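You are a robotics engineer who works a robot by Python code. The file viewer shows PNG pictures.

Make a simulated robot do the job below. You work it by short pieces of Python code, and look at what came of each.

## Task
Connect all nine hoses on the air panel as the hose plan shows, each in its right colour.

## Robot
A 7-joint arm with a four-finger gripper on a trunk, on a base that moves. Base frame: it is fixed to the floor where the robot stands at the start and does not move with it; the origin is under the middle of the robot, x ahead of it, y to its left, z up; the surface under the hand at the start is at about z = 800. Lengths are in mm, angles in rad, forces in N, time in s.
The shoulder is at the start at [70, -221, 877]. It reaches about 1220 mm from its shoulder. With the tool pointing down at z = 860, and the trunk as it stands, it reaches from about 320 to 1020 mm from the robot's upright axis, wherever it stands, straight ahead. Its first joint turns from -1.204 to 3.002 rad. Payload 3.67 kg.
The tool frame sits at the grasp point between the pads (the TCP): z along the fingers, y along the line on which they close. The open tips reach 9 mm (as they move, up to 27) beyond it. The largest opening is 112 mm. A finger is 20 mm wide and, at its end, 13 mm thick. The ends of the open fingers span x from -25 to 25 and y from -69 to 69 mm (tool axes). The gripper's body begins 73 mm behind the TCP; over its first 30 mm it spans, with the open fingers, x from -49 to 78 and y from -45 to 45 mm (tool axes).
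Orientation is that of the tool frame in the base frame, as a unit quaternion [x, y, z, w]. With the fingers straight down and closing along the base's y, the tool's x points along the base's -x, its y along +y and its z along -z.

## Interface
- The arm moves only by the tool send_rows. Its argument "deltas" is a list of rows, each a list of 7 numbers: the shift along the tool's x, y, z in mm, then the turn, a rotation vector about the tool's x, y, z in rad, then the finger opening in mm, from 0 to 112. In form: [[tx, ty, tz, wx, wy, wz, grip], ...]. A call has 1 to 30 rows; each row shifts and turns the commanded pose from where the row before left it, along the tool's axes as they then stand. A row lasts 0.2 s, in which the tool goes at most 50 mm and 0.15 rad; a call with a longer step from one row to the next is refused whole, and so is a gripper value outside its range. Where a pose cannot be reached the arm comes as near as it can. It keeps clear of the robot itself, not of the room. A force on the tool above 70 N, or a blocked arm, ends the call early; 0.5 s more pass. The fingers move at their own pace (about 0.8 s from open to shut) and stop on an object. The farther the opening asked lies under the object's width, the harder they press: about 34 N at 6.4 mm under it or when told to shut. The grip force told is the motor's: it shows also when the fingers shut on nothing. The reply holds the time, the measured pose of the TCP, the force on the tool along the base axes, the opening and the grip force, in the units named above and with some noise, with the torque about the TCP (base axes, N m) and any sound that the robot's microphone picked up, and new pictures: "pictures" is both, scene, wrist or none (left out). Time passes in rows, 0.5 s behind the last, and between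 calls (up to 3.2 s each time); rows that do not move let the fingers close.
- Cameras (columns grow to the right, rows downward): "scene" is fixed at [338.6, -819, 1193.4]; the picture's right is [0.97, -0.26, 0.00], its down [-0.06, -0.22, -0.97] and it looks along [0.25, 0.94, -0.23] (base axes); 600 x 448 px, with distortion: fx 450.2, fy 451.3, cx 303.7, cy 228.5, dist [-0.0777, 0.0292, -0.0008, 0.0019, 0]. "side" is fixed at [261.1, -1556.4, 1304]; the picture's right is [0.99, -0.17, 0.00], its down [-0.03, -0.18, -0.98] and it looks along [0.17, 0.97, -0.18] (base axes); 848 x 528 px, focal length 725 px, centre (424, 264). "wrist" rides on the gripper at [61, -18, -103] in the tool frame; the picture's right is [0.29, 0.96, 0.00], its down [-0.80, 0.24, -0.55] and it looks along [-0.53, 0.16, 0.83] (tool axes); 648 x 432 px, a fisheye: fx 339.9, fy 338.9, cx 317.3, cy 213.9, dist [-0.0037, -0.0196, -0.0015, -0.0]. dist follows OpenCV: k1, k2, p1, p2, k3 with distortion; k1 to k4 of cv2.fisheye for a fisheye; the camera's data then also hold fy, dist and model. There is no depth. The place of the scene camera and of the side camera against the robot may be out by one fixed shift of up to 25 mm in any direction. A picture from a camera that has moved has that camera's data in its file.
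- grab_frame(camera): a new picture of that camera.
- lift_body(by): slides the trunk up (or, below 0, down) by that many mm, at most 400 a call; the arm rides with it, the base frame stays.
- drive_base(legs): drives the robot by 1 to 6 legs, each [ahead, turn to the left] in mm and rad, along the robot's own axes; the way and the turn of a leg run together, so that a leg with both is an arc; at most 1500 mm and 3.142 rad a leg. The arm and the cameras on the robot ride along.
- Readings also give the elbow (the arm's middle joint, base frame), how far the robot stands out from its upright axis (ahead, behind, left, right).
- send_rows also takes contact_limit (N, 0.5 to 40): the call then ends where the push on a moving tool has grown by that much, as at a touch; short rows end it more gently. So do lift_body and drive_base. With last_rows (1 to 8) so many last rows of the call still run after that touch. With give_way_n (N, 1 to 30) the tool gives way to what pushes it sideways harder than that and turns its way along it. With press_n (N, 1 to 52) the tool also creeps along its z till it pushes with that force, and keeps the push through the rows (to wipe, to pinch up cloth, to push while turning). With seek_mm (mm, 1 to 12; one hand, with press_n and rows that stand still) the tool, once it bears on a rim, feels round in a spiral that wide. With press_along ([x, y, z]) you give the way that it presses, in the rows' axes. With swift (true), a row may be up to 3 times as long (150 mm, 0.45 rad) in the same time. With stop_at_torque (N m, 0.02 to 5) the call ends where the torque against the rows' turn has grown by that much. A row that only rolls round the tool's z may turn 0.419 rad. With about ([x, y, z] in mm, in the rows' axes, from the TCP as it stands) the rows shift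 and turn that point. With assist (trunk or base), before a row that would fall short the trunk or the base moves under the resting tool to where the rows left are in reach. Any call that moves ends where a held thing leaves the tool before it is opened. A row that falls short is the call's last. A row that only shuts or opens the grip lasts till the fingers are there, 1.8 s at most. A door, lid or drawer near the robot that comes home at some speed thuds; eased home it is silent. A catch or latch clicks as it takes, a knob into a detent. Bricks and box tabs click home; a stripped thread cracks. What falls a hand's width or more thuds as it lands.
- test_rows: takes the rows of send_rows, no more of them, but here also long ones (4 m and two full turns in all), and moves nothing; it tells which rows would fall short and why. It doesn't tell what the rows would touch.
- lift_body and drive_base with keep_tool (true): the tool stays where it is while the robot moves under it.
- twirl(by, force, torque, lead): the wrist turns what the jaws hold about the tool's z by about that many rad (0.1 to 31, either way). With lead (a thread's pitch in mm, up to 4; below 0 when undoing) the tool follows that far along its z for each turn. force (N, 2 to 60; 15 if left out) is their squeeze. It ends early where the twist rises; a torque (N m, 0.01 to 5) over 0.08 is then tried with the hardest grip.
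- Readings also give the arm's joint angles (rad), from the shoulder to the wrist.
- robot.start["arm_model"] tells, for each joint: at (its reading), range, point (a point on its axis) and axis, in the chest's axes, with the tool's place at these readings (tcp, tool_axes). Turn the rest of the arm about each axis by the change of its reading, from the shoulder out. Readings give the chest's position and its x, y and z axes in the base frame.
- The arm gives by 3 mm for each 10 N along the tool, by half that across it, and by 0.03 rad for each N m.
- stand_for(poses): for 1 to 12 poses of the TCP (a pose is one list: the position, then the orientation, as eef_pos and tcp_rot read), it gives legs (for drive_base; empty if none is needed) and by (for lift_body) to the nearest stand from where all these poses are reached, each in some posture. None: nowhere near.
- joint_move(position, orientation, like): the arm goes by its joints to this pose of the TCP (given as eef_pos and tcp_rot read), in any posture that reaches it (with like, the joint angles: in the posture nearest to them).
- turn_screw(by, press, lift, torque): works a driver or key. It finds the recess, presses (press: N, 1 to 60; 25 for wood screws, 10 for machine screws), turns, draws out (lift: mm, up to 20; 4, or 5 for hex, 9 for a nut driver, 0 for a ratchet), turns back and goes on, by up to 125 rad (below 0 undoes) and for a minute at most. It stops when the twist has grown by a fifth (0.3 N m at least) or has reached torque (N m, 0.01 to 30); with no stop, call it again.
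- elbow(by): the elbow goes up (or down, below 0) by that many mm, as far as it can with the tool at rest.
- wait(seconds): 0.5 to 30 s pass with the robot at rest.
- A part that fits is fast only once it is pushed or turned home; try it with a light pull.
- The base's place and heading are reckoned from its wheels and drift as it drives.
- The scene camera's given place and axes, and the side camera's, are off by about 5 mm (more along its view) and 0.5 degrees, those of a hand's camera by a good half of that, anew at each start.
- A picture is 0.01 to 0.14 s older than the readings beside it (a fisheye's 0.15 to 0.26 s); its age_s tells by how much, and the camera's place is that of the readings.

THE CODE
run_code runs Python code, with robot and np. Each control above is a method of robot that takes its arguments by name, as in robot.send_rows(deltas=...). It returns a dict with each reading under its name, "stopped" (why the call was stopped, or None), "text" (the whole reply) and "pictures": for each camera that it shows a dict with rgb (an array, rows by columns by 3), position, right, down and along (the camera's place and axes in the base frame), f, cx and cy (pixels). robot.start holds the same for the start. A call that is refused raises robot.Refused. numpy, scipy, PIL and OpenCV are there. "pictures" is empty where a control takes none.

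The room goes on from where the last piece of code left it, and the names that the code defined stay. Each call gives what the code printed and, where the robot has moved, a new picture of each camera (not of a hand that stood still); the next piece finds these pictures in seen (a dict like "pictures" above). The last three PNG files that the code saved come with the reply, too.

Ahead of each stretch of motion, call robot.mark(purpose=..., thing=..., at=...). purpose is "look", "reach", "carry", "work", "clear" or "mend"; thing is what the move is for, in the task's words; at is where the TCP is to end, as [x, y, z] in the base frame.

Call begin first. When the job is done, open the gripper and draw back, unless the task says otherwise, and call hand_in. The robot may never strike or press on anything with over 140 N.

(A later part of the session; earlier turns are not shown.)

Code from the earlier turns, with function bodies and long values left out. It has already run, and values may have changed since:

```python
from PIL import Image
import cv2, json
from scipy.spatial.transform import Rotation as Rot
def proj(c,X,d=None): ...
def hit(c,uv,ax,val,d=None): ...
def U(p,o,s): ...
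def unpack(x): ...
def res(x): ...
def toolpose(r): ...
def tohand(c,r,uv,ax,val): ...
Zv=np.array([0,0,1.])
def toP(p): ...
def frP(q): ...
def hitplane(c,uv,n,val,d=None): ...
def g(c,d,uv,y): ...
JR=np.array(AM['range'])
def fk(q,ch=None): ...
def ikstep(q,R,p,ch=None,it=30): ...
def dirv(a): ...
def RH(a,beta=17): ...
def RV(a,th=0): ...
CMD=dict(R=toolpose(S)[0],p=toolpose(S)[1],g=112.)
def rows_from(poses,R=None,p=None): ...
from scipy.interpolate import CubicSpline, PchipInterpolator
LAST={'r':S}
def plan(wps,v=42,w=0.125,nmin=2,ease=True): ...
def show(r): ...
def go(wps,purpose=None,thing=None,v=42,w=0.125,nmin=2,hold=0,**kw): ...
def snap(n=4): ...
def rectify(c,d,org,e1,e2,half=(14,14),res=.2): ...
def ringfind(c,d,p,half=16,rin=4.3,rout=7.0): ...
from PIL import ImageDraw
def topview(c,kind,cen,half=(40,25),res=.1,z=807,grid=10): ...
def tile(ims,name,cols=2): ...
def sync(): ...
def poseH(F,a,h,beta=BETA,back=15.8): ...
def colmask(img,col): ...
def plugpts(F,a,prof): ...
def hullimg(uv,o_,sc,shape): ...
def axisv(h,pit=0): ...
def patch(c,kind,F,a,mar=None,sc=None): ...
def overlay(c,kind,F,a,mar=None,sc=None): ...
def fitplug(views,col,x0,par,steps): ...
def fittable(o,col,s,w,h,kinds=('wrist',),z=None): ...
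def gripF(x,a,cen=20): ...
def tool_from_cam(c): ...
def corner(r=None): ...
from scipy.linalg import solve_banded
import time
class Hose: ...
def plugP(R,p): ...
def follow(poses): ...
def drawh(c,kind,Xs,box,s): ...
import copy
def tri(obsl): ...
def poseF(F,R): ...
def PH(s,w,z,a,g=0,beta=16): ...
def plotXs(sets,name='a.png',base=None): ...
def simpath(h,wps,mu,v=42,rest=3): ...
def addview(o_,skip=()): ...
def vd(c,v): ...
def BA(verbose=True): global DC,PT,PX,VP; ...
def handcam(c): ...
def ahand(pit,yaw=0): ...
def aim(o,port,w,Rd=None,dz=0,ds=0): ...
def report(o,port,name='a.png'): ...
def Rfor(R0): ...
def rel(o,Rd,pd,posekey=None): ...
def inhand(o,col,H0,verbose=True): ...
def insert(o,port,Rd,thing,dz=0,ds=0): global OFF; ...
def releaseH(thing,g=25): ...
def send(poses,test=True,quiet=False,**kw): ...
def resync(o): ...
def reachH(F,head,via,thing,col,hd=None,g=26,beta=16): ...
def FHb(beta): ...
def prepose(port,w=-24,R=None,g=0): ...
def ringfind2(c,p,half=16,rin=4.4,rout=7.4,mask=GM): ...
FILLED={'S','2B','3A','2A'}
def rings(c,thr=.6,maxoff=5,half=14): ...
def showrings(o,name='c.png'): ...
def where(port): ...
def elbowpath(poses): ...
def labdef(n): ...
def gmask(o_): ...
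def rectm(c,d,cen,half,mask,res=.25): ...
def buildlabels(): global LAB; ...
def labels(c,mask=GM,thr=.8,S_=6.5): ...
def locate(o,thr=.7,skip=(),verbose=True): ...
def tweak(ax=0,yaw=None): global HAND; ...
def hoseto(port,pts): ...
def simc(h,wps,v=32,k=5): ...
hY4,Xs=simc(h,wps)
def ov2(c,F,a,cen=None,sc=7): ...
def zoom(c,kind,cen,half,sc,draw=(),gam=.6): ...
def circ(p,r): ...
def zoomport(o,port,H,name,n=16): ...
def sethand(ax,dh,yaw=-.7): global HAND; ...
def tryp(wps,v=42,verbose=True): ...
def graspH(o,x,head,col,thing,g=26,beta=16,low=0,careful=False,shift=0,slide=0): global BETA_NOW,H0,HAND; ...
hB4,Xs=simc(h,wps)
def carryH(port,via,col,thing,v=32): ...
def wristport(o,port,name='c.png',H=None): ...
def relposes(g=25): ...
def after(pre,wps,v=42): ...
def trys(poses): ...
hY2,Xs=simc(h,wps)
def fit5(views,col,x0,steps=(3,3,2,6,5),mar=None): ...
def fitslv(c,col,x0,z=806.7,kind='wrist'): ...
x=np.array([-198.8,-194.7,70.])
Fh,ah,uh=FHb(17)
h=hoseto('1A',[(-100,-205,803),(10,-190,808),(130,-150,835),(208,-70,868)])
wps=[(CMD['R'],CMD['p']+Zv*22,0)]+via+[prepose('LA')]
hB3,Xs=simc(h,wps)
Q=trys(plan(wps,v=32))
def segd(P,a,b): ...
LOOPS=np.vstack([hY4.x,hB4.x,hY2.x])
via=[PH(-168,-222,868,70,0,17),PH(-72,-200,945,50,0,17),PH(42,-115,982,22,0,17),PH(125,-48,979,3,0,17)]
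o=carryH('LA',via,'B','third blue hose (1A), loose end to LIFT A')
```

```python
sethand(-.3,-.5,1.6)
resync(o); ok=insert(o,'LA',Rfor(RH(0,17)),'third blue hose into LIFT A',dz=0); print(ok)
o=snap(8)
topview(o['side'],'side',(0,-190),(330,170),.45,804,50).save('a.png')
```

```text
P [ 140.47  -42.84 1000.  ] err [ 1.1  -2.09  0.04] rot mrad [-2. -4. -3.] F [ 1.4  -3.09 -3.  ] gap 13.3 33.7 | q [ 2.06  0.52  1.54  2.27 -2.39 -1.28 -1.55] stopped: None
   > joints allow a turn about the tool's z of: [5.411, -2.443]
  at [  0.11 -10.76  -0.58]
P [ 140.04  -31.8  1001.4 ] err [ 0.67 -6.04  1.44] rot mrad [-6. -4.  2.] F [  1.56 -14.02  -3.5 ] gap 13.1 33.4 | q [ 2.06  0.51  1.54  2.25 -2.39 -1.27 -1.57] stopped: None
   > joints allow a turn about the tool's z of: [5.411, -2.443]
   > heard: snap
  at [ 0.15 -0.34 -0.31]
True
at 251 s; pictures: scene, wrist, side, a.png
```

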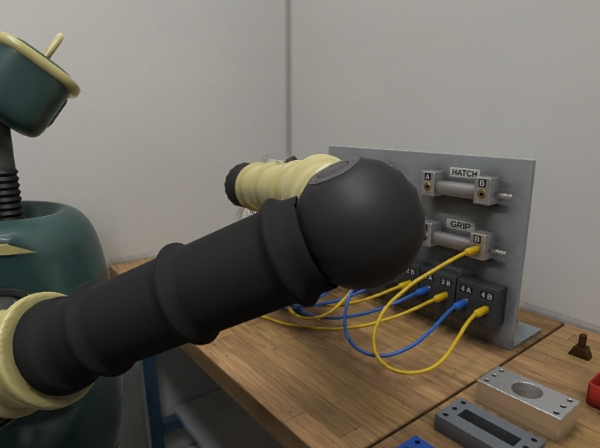

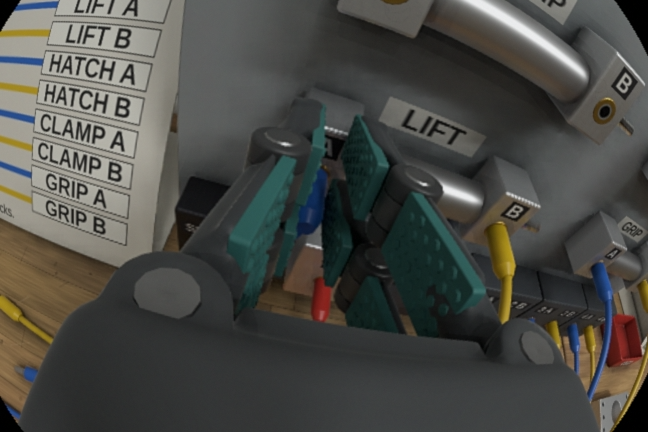

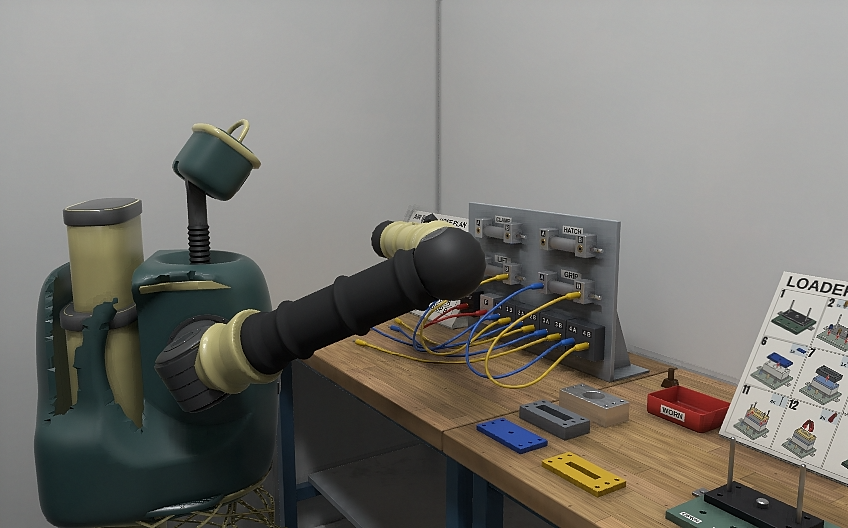

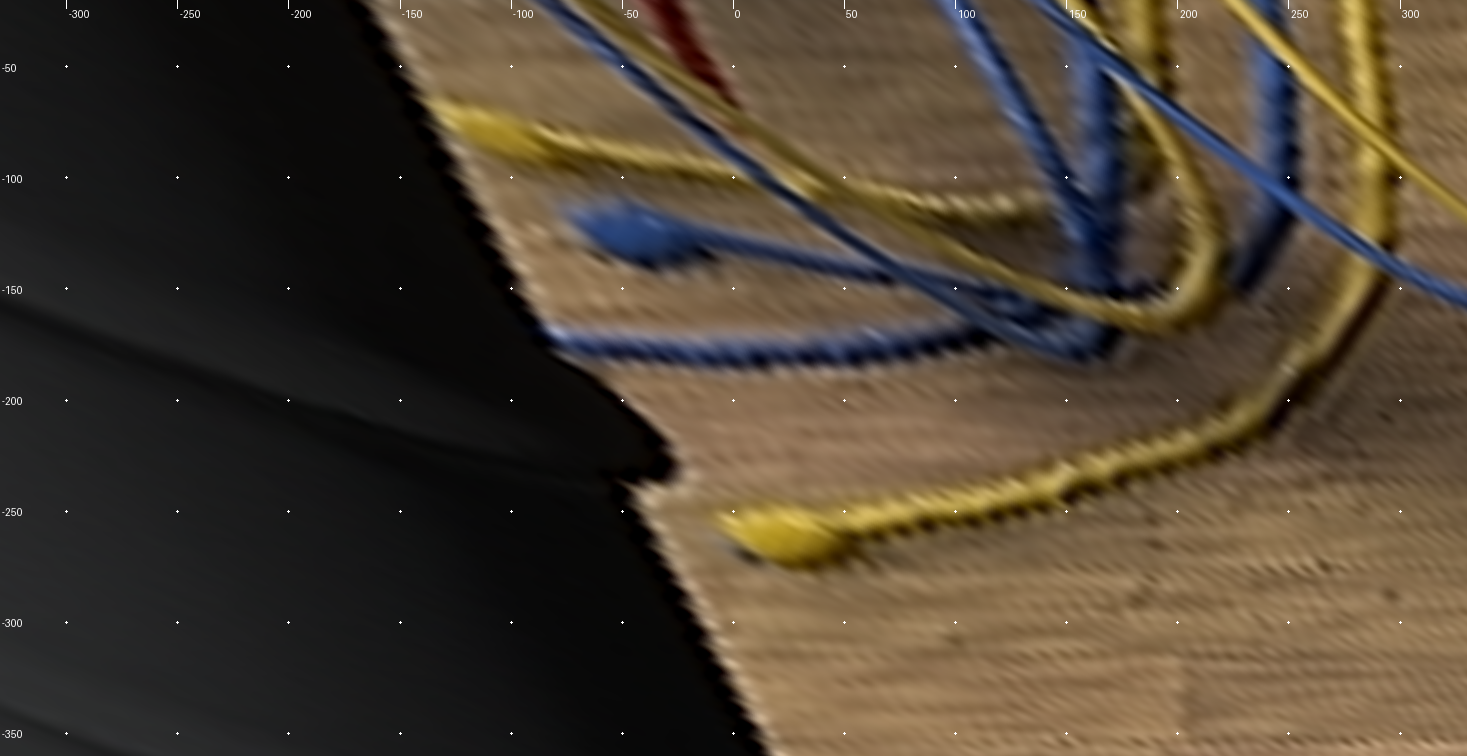

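```python
FILLED.add('LA')
class Multi:
    def __init__(s,Xs,Lg=140,flex=483,mp=110,mu=.6,n=18):
        s.names=list(Xs); s.n=n+3; l=np.r_[33,np.full(n,flex/n),33]; H=len(Xs); X=[]
        for k in s.names:
            P=np.array(Xs[k],float); d=np.r_[0,np.cumsum(np.linalg.norm(np.diff(P,axis=0),axis=1))]; t=np.r_[0,np.cumsum(l)]*d[-1]/l.sum()
            X.append(np.stack([np.interp(t,d,P[:,j]) for j in range(3)],1))
        s.x=np.array(X); s.v=np.zeros_like(s.x); s.l=l; m=np.full(n+3,flex/n); m[[0,-1]]=mp*.6; m[[1,-2]]=mp*.4+flex/n/2; s.m=m
        s.EI=9810*Lg**3; s.mu=mu; s.r=np.full(n+3,3.); s.r[[0,1,-2,-1]]=6.5; s.dl=np.full(n+1,flex/n); s.dl[[0,-1]]/=2
        s.A={}; s.B={}; s.T=0
    def run(s,T,held=None,dt=5e-4,damp=8):
        H,n=s.x.shape[:2]; N=int(T/dt); im=np.tile(1/s.m,(H,1)); A=dict(s.A)
        if held: A[held[0]]=None
        for k in A: im[s.names.index(k),:2]=0
        for k in s.B: im[s.names.index(k),-2:]=0
        imf=im.ravel(); seg=(np.arange(H)[:,None]*n+np.arange(n-1)).ravel(); hid=seg//n; rs=np.tile(np.r_[6.5,np.full(n-3,3.),6.5],H); s.fmax=0
        for it in range(N):
            x=s.x; e=np.diff(x,axis=1); t=e/np.linalg.norm(e,axis=2)[...,None]
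            kb=np.diff(t,axis=1)*(s.EI/s.dl)[:,None]; g=np.zeros_like(t); g[:,1:]+=kb; g[:,:-1]-=kb
            g=(g-t*(g*t).sum(2)[...,None])/s.l[:,None]; f=np.zeros_like(x); f[:,1:]-=g; f[:,:-1]+=g
            v=s.v*(1-damp*dt)+dt*(f*im[...,None]); v[...,2]-=9810*dt*(im>0); y=x+dt*v
            for k,Fa in A.items():
                F,a=held[1]((it+1)/N) if Fa is None else Fa; i=s.names.index(k); y[i,0]=F; y[i,1]=F-33*a
            for k,(F,a) in s.B.items(): i=s.names.index(k); y[i,-1]=F; y[i,-2]=F-33*a
            Y=y.reshape(-1,3); X=x.reshape(-1,3)
            if it%20==0:
                c=(Y[seg]+Y[seg+1])/2; D=np.linalg.norm(c[:,None]-c,axis=2); I,J=np.nonzero((D<42)&(hid[:,None]<hid))
                rr=rs[I]+rs[J]; I,J=seg[I],seg[J]
            if len(I):
                p,q=Y[I],Y[J]; u=Y[I+1]-p; w=Y[J+1]-q; d=p-q
                a_,b_,c_,d_,e_=(u*u).sum(1),(u*w).sum(1),(w*w).sum(1),(u*d).sum(1),(w*d).sum(1)
                sa=np.clip((b_*e_-c_*d_)/(a_*c_-b_*b_+1e-6),0,1); tb=np.clip((b_*sa+e_)/c_,0,1); sa=np.clip((b_*tb-d_)/a_,0,1)
                dv=d+u*sa[:,None]-w*tb[:,None]; dist=np.linalg.norm(dv,axis=1)+1e-9; k_=np.nonzero(dist<rr)[0]
                if len(k_):
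                    idx=np.stack([I[k_],I[k_]+1,J[k_],J[k_]+1],1); W=np.stack([1-sa[k_],sa[k_],tb[k_]-1,-tb[k_]],1); nn=dv[k_]/dist[k_,None]
                    pen=(rr[k_]-dist[k_])*.4; rv=((Y[idx]-X[idx])*W[...,None]).sum(1); rv-=nn*(rv*nn).sum(1)[:,None]
                    cor=nn*pen[:,None]-rv*np.minimum(.4,s.mu*.7*pen/(np.linalg.norm(rv,axis=1)+1e-12))[:,None]
                    den=(W*W*imf[idx]).sum(1)+1e-9; np.add.at(Y,idx,(W*imf[idx]/den[:,None])[...,None]*cor[:,None])
            e=np.diff(y,axis=1); L=np.linalg.norm(e,axis=2); t=e/L[...,None]
            off=np.zeros((H,n-1)); off[:,:-1]=-im[:,1:-1]*(t[:,1:]*t[:,:-1]).sum(2); dg=im[:,1:]+im[:,:-1]; c=(L-s.l)*(dg>0); off=off.ravel()
            lam=solve_banded((1,1),np.array([np.r_[0,off[:-1]],dg.ravel()+1e-9,off]),c.ravel(),check_finite=False).reshape(H,-1)[...,None]*t
            y[:,:-1]+=lam*im[:,:-1,None]; y[:,1:]-=lam*im[:,1:,None]
            if held and it>200: s.fmax=max(s.fmax,np.linalg.norm(lam[s.names.index(held[0]),1])/dt**2/9810)
            pen=np.maximum(800.2+s.r-y[...,2],0)*(y[...,1]>-390)*(im>0)*(y[...,2]>790); y[...,2]+=pen
            dx=y[...,:2]-x[...,:2]; y[...,:2]-=dx*np.minimum(1,s.mu*pen/(np.linalg.norm(dx,axis=2)+1e-12))[...,None]
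            y[...,1]=np.where((im>0)&(y[...,0]>62)&(y[...,2]<1130),np.minimum(y[...,1],-3),y[...,1])
            s.v=(y-x)/dt; s.x=y
        return s
EW=np.array([0,1.,0]); pp=lambda n:toP(PT[n])
def loopX(a,b,d=200):
    A,B=pp(a),pp(b); t=np.linspace(0,np.pi,15)[:,None]; return [A]+list(A+(B-A)*(1-np.cos(t))/2+[0,-33,0]+np.sin(t)**.6*np.array([0,-d+33,-20]))+[B]
def drawM(M,o,name,cams=('scene','side')):
    ims=[]
    for k in cams:
        dr=[(frP(X),(0,255,0),0) for X in M.x]; c=o[k]; cen=frP([230,-150,920]); half=(190,110) if k=='scene' else (160,92); sc=4 if k=='scene' else 5
        uv=proj(c,cen,DC[k])[0]; lo=np.round(uv-half).astype(int); hi=lo+2*np.array(half)
        im=cv2.resize(c['rgb'][lo[1]:hi[1],lo[0]:hi[0]],None,fx=sc,fy=sc,interpolation=cv2.INTER_CUBIC)
        for pts,col,_ in dr: cv2.polylines(im,[(((proj(c,pts,DC[k])-lo+.5)*sc-.5)*16).astype(np.int32)],False,col,1,cv2.LINE_AA,4)
        ims.append(Image.fromarray(im))
    tile(ims,name,1)
np.seterr(all='ignore')
Xs0=dict(R=loopX('S','P'),LA=loopX('LA','1A'),LB=loopX('LB','1B'),GA=loopX('GA','4A'),GB=loopX('GB','4B'))
t0=time.time(); M=Multi(Xs0,Lg=150)
for k,(a,b) in dict(R=('S','P'),LA=('LA','1A'),LB=('LB','1B'),GA=('GA','4A'),GB=('GB','4B')).items(): M.A[k]=(pp(a),EW); M.B[k]=(pp(b),EW)
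M.run(1.5,dt=4e-4); print(time.time()-t0); drawM(M,o,'a.png')
for k,X in zip(M.names,M.x): print(k,X[X[:,1].argmin()].round(),X[X[:,2].argmin()].round())
```

```text
0.87691330909729
R [ 139. -222.  803.] [ 139. -222.  803.]
LA [ 138. -216.  862.] [ 192. -178.  826.]
LB [ 247. -232.  892.] [ 260. -158.  833.]
GA [ 388. -219.  870.] [ 446. -182.  837.]
GB [ 476. -230.  888.] [ 506. -158.  834.]
at 251 s; pictures: a.png
```

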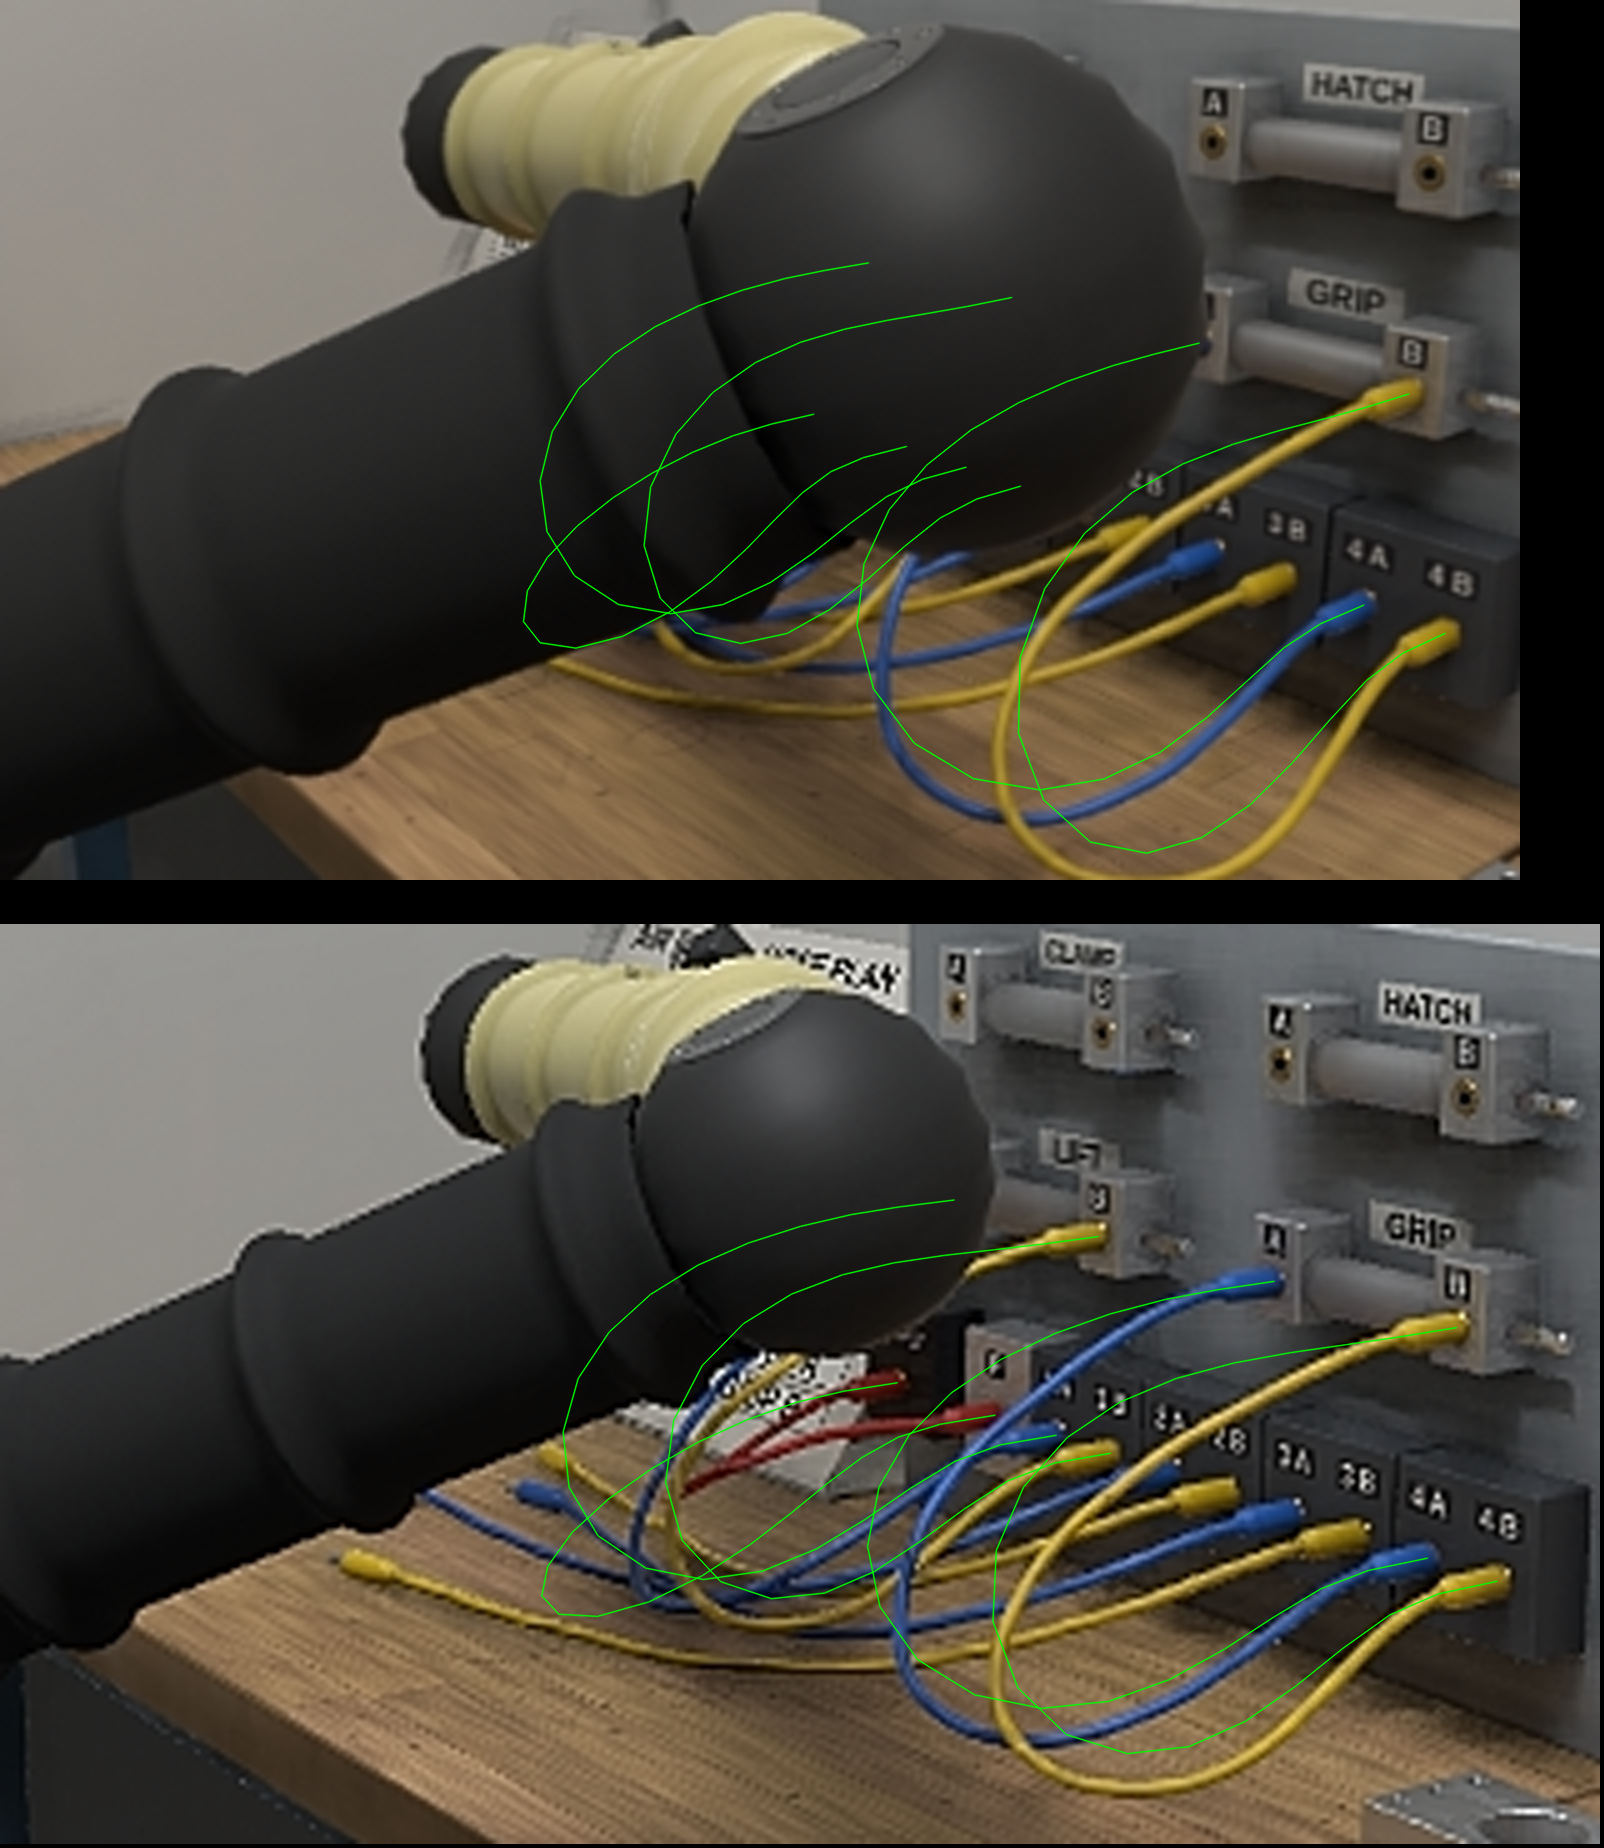

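```python
free=dict(
 CB=[(20,-267,806.7),(53,-262,806.7),(150,-238,803.5),(250,-205,806),(340,-145,830),(405,-75,862),(425,-33,874),pp('3B')],
 HA=[(-128,-170,806.7),(-95,-174,806.7),(0,-180,803.5),(100,-175,806),(170,-165,815),(240,-125,840),(290,-70,866),(303,-33,874),pp('2A')],
 CA=[(-45,-126,806.7),(-12,-130,806.7),(80,-143,803.5),(170,-155,803.5),(250,-155,810),(320,-125,835),(372,-72,864),(385,-33,874),pp('3A')],
 HB=[(-110,-79,806.7),(-78,-85,806.7),(20,-100,803.5),(120,-115,803.5),(200,-120,812),(280,-100,840),(332,-62,866),(343,-33,874),pp('2B')])
Xs0=dict(LA=loopX('LA','1A'),LB=loopX('LB','1B'),GA=loopX('GA','4A'),GB=loopX('GB','4B'),**free)
VALVE=dict(LA='1A',LB='1B',GA='4A',GB='4B',CA='3A',CB='3B',HA='2A',HB='2B')
M=Multi(Xs0,Lg=140); M.dl[[0,-1]]*=3.5
for k in M.names: M.B[k]=(pp(VALVE[k]),EW)
for k in ('LA','LB','GA','GB'): M.A[k]=(pp(k),EW)
for k in free: X=np.array(free[k],float); a=X[0]-X[1]; M.A[k]=(X[0],a/np.linalg.norm(a))
M.run(1.5); M0=copy.deepcopy(M); drawM(M,o,'a.png')
for k,X in zip(M.names,M.x): print(k,X[X[:,1].argmin()].round(),X[X[:,2].argmin()].round())
```

```text
LA [ 136. -209.  847.] [ 197. -175.  817.]
LB [ 235. -229.  884.] [ 253. -156.  826.]
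GA [ 369. -195.  830.] [ 434. -165.  803.]
GB [ 461. -216.  857.] [ 494. -171.  806.]
CB [  20. -267.  807.] [ 184. -237.  803.]
HA [  65. -189.  803.] [  38. -189.  803.]
CA [ 198. -171.  803.] [ 118. -162.  803.]
HB [ 158. -134.  804.] [  52. -118.  803.]
at 251 s; pictures: a.png
```

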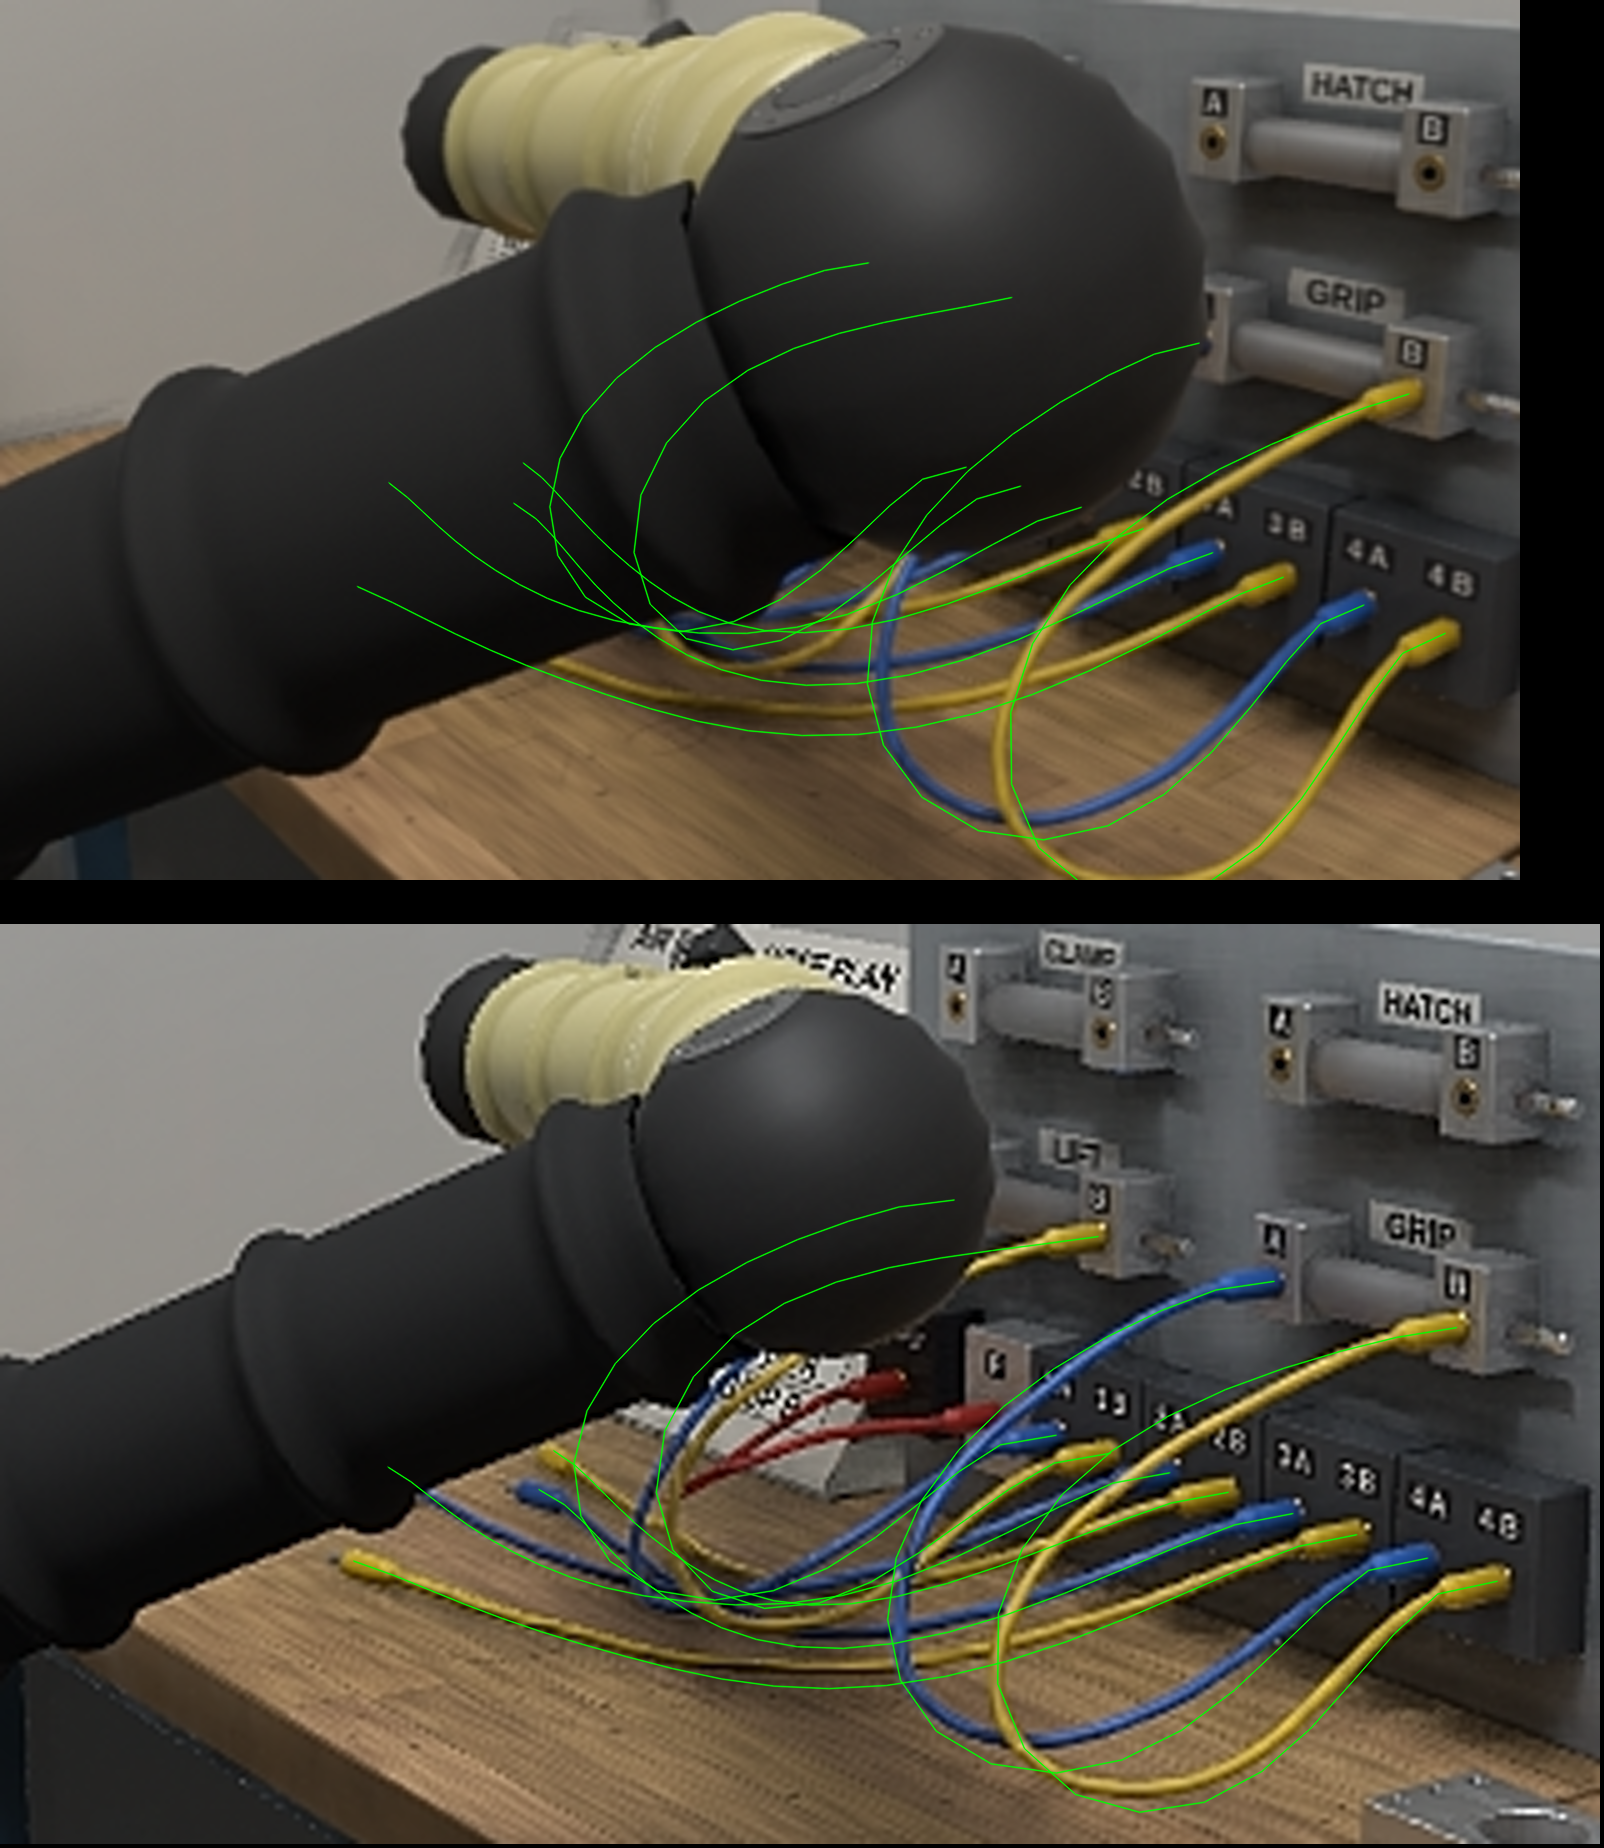

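```python
def pathf(P,v=32):
    P=np.array(P,float); d=np.maximum(np.linalg.norm(np.diff(P[:,:3],axis=0),axis=1)/v,np.abs(np.diff(P[:,3]))/7.1); t=np.r_[0,np.cumsum(d)]; fp=PchipInterpolator(t,P)
    G=fp(np.linspace(0,t[-1],4001))
    def f(u): q=G[int(u*4000)]; a=np.radians(q[3]); return q[:3],np.array([-np.sin(a),np.cos(a),0])
    return f,t[-1]*.2
def simM(M,k,P,nk=7):
    M=copy.deepcopy(M); F,a=M.A[k]; P=[list(F)+[np.degrees(np.arctan2(-a[0],a[1]))]]+P+[list(pp(k)+[0,-24,0])+[0]]; f,T=pathf(P); i=M.names.index(k); Xs=[M.x[i].copy()]; fm=[]
    for j in range(nk): M.run(T/nk,held=(k,lambda u:f((j+u)/nk))); Xs.append(M.x[i].copy()); fm.append(round(M.fmax))
    M.run(.6,held=(k,lambda u:(pp(k)+[0,-24*(1-u),0],EW))); M.A[k]=(pp(k),EW); M.run(1,held=(k,lambda u:(pp(k),EW))); print(k,'T',round(T,1),'tension (mm of hose)',fm,round(M.fmax)); return M,Xs
def plotM(M,Xs,name):
    I=Image.new('RGB',(1500,1150),'white'); d=ImageDraw.Draw(I); k=1.5
    P1=lambda X:[((x[0]+300)*k,(20-x[1])*k) for x in X]; P2=lambda X:[((x[0]+300)*k,1140-(x[2]-800)*k) for x in X]
    for s_ in range(-300,600,100): d.line(P1([(s_,0),(s_,-390)]),fill=(225,225,225)); d.text(P1([(s_,15)])[0],str(s_),fill='black')
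    for w in (0,-100,-200,-300,-390): d.line(P1([(-300,w),(600,w)]),fill=(225,225,225))
    for P_,key in ((P1,lambda p:p[2]),(P2,lambda p:-p[1])):
        for X in Xs: d.line(P_(X),fill=(255,120,120),width=1)
        sg=sorted([(key((X[j]+X[j+1])/2),X[j:j+2],nm) for nm,X in zip(M.names,M.x) for j in range(len(X)-1)],key=lambda z:z[0])
        for _,E_,nm in sg: d.line(P_(E_),fill='black',width=9); d.line(P_(E_),fill=(60,100,220) if nm[1]=='A' else (235,200,30),width=7)
    I.resize((1000,767),Image.LANCZOS).save(name); return I.resize((900,690),Image.LANCZOS)
PCB=[[22,-270,825,97],[45,-288,845,95],[120,-300,925,75],[200,-220,1030,35],[245,-90,1072,5]]
PHA=[[-125,-180,820,85],[-100,-222,824,90],[-20,-300,830,92],[110,-335,870,80],[250,-290,980,45],[350,-130,1065,10]]
PCA=[[-45,-138,820,85],[-38,-200,824,90],[10,-285,830,95],[110,-340,880,85],[170,-290,990,45],[160,-130,1070,10]]
PHB=[[-110,-92,820,82],[-95,-170,824,88],[-25,-280,830,93],[110,-345,870,82],[290,-320,970,48],[450,-140,1065,10]]
t0=time.time(); ims=[]; Mi=M0; MS=[]
for k,P_ in (('CB',PCB),('HA',PHA),('CA',PCA),('HB',PHB)):
    Mi,Xs=simM(Mi,k,P_); MS.append(Mi); ims.append(plotM(Mi,Xs,'t.png'))
tile(ims,'a.png',2); print(time.time()-t0)
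```

```text
CB T 3.5 tension (mm of hose) [12838, 7240, 2373, 2814, 5864, 7815, 9306] 142
HA T 5.1 tension (mm of hose) [20594, 20764, 17906, 6575, 5583, 9514, 16511] 157
CA T 4.8 tension (mm of hose) [11555, 20109, 18701, 2951, 9708, 11500, 14040] 239
HB T 6.1 tension (mm of hose) [14802, 24432, 23928, 11083, 4286, 9818, 19957] 265
16.902549505233765
at 251 s; pictures: t.png, a.png
```

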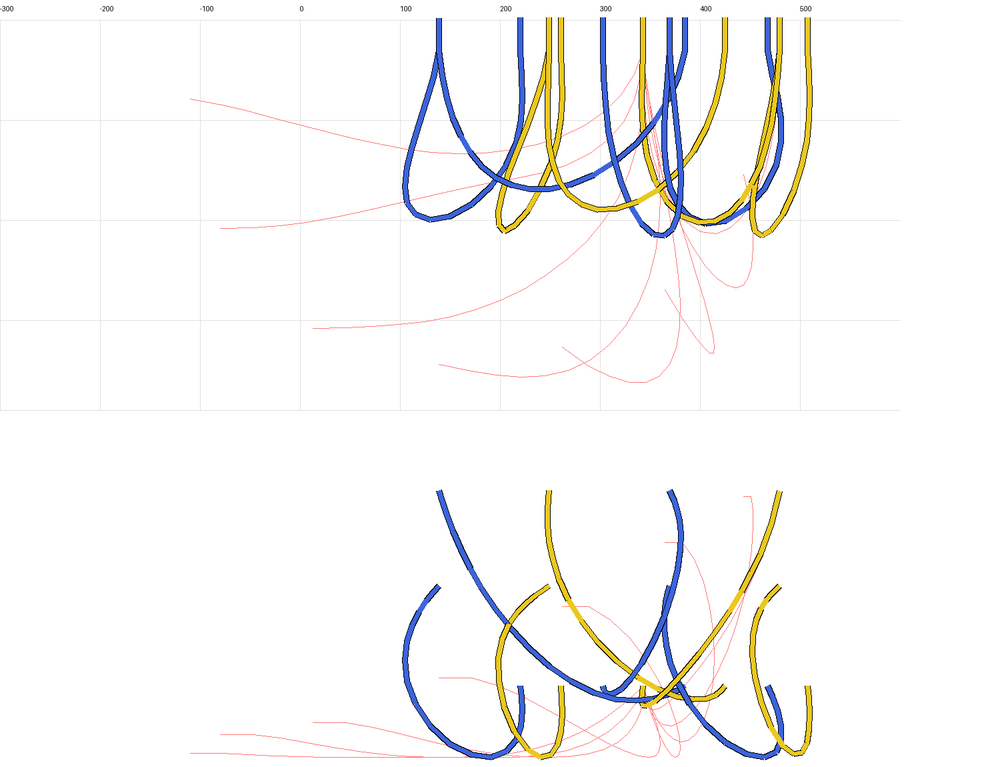

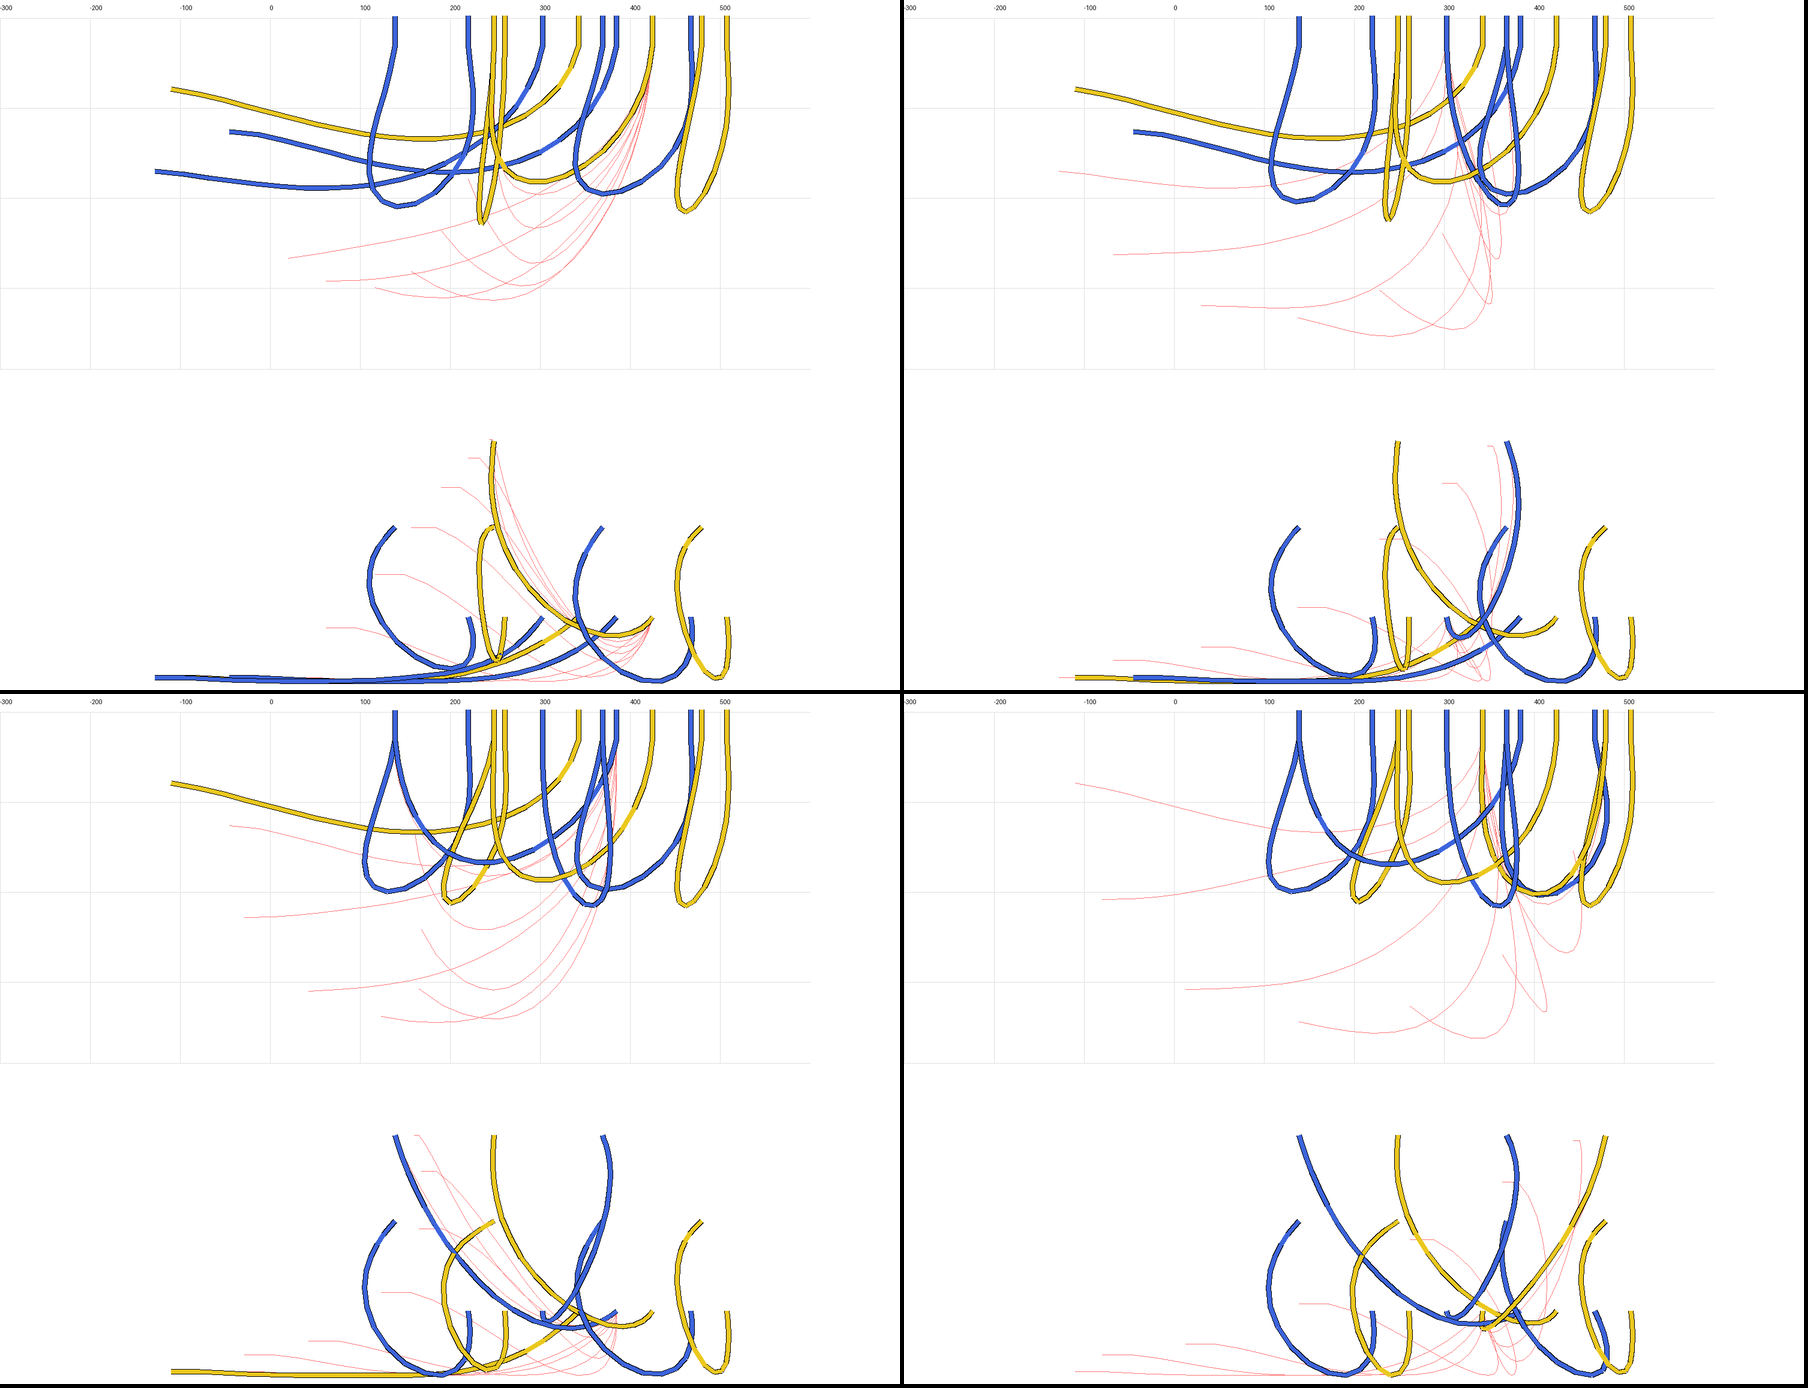

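```python
FV=np.array([-33,0,20.3]); AV=np.array([-1.,0,0])
def PV(s,w,z,a,g=0,F=None): R=RV(a); return R,frP([s,w,z])-R@(FV if F is None else F),g
def wristpose(W,R,g): return R,frP(W)+R[:,2]*221,g
def slerp(R0,R1,u): return R0@Rot.from_rotvec(Rot.from_matrix(R0.T@R1).as_rotvec()*u).as_matrix()
R0=CMD['R']; R1=RV(97); print(np.degrees(Rot.from_matrix(R0.T@R1).magnitude()))
viaV=[wristpose((85,-335,1150),slerp(R0,R1,.3),25),wristpose((58,-320,1135),slerp(R0,R1,.68),24),PV(21,-268,806.7+60,97,24),PV(20,-267,806.7+26,97,24)]
poses=after(relposes(),viaV); Q=trys(poses)
for (R,p,g),q in zip(poses,Q[1:]): print(toP(p+R[:,2]*27).round(),toP(p-R[:,2]*221).round(),toP(fk(q)[2][3]).round(),q)
def chain(q,start,wps,v=32):
    poses=after([start],wps,v); E=[];er=0;Qs=[]
    for R,p,g in poses: q,e=ikstep(q,R,p); er=max(er,e); E.append(toP(fk(q)[2][3])); Qs.append(q)
    Qs=np.array(Qs); print(len(poses),'err',round(er,4),'q',q,'elbow',E[-1].round(),'margin',np.minimum(Qs-JR[:,0],JR[:,1]-Qs).min(0)); return q,poses[-1]
q=Q[-1]; st=poses[-1]
for k,P_ in (('CB',PCB),('HA',PHA),('CA',PCA),('HB',PHB)):
    F,a=M0.A[k]; hd=np.degrees(np.arctan2(-a[0],a[1]))
    if k!='CB': q,st=chain(q,st,[PV(*(toP(st[1])*[.6,0,0]+[0,-200,1060]),40),PV(F[0],F[1]-20,900,hd),PV(*F,hd)],42)
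    q,st=chain(q,st,[PV(*w) for w in P_]+[PV(*pp(k),0)])
```

```text
107.03780831373915
22 every row is in reach | maxstep 0.12 q [ 1.98  0.32  1.69  2.23 -1.11 -1.52 -0.17] elbow [ 530. -322. 1083.] maxw -322.0 minz 1083.0
[139.  -6. 992.] [ 145. -243. 1065.] [ 599. -401. 1097.] [ 2.06  0.52  1.55  2.26 -2.39 -1.27 -1.56]
[139.  -6. 992.] [ 145. -243. 1065.] [ 599. -401. 1097.] [ 2.06  0.52  1.55  2.26 -2.39 -1.27 -1.56]
[ 139.  -12. 1000.] [ 145. -249. 1073.] [ 600. -405. 1102.] [ 2.07  0.52  1.56  2.27 -2.37 -1.27 -1.56]
[ 139.  -26. 1020.] [ 145. -263. 1093.] [ 601. -417. 1114.] [ 2.1   0.53  1.58  2.27 -2.32 -1.28 -1.57]
[ 138.  -37. 1019.] [ 139. -272. 1098.] [ 598. -417. 1120.] [ 2.11  0.53  1.59  2.28 -2.28 -1.32 -1.54]
[ 138.  -59. 1017.] [ 127. -289. 1109.] [ 591. -418. 1131.] [ 2.14  0.51  1.62  2.3  -2.18 -1.4  -1.48]
[ 136.  -85. 1014.] [ 113. -307. 1122.] [ 582. -417. 1143.] [ 2.16  0.49  1.66  2.31 -2.07 -1.48 -1.39]
[ 135. -110. 1010.] [ 101. -322. 1134.] [ 572. -416. 1154.] [ 2.18  0.48  1.69  2.32 -1.95 -1.56 -1.3 ]
[ 132. -132. 1005.] [  90. -332. 1146.] [ 563. -413. 1162.] [ 2.19  0.46  1.72  2.31 -1.84 -1.62 -1.2 ]
[ 130. -152.  998.] [  80. -338. 1154.] [ 555. -409. 1168.] [ 2.2   0.44  1.74  2.3  -1.74 -1.67 -1.11]
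[ 127. -169.  985.] [  72. -340. 1156.] [ 548. -403. 1169.] [ 2.19  0.42  1.75  2.3  -1.65 -1.7  -1.  ]
[ 124. -185.  969.] [  66. -340. 1154.] [ 543. -396. 1167.] [ 2.18  0.4   1.76  2.3  -1.56 -1.72 -0.9 ]
[ 121. -200.  950.] [  62. -337. 1148.] [ 540. -387. 1162.] [ 2.17  0.39  1.76  2.3  -1.48 -1.73 -0.79]
[ 116. -213.  931.] [  59. -331. 1142.] [ 537. -379. 1155.] [ 2.15  0.38  1.76  2.29 -1.41 -1.73 -0.69]
[ 111. -225.  915.] [  58. -323. 1136.] [ 536. -371. 1147.] [ 2.13  0.37  1.76  2.28 -1.35 -1.72 -0.6 ]
[ 104. -234.  903.] [  57. -313. 1134.] [ 535. -364. 1140.] [ 2.11  0.36  1.75  2.27 -1.28 -1.7  -0.52]
[  94. -242.  896.] [  56. -301. 1134.] [ 533. -357. 1133.] [ 2.09  0.35  1.76  2.25 -1.21 -1.68 -0.44]
[  83. -249.  891.] [  55. -289. 1134.] [ 531. -350. 1126.] [ 2.08  0.35  1.76  2.22 -1.15 -1.66 -0.37]
[  71. -256.  884.] [  54. -278. 1131.] [ 530. -344. 1118.] [ 2.06  0.34  1.75  2.21 -1.09 -1.62 -0.29]
[  58. -262.  873.] [  55. -267. 1121.] [ 530. -336. 1106.] [ 2.03  0.33  1.75  2.2  -1.05 -1.58 -0.21]
[  53. -264.  842.] [  53. -264. 1090.] [ 530. -326. 1091.] [ 2.    0.32  1.71  2.22 -1.08 -1.54 -0.18]
[  53. -263.  826.] [  53. -263. 1074.] [ 530. -322. 1083.] [ 1.98  0.32  1.69  2.23 -1.11 -1.52 -0.17]
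21 err 0.0 q [ 2.26  0.38  1.45  1.46 -0.94 -1.78  0.7 ] elbow [ 528. -405. 1191.] margin [0.65 0.72 0.81 0.22 1.74 0.23 2.26]
19 err 0.0 q [ 2.01 -0.    1.58  1.91 -1.15 -1.43  0.04] elbow [ 378. -248. 1100.] margin [0.67 0.4  0.82 0.6  1.71 0.23 2.3 ]
29 err 0.0 q [ 2.22  0.51  1.46  1.42 -1.03 -1.85  0.56] elbow [ 583. -434. 1159.] margin [0.68 0.4  0.84 0.12 1.71 0.15 2.42]
19 err 0.0 q [ 1.95  0.13  1.57  1.91 -1.2  -1.5  -0.09] elbow [ 450. -264. 1070.] margin [0.7  0.54 0.84 0.58 1.66 0.15 2.45]
28 err 0.0 q [ 2.29  0.24  1.46  1.45 -0.88 -1.72  0.82] elbow [ 463. -374. 1215.] margin [0.62 0.54 0.79 0.12 1.66 0.28 2.17]
19 err 0.0 q [ 1.96 -0.01  1.55  1.73 -1.19 -1.49 -0.06] elbow [ 379. -236. 1073.] margin [0.64 0.39 0.84 0.62 1.67 0.28 2.18]
34 err 0.0 q [ 2.15  0.6   1.51  1.33 -1.15 -1.94  0.4 ] elbow [ 619. -451. 1123.] margin [0.74 0.39 0.8  0.1  1.67 0.04 2.57]
at 251 s; pictures: scene, wrist, side
```

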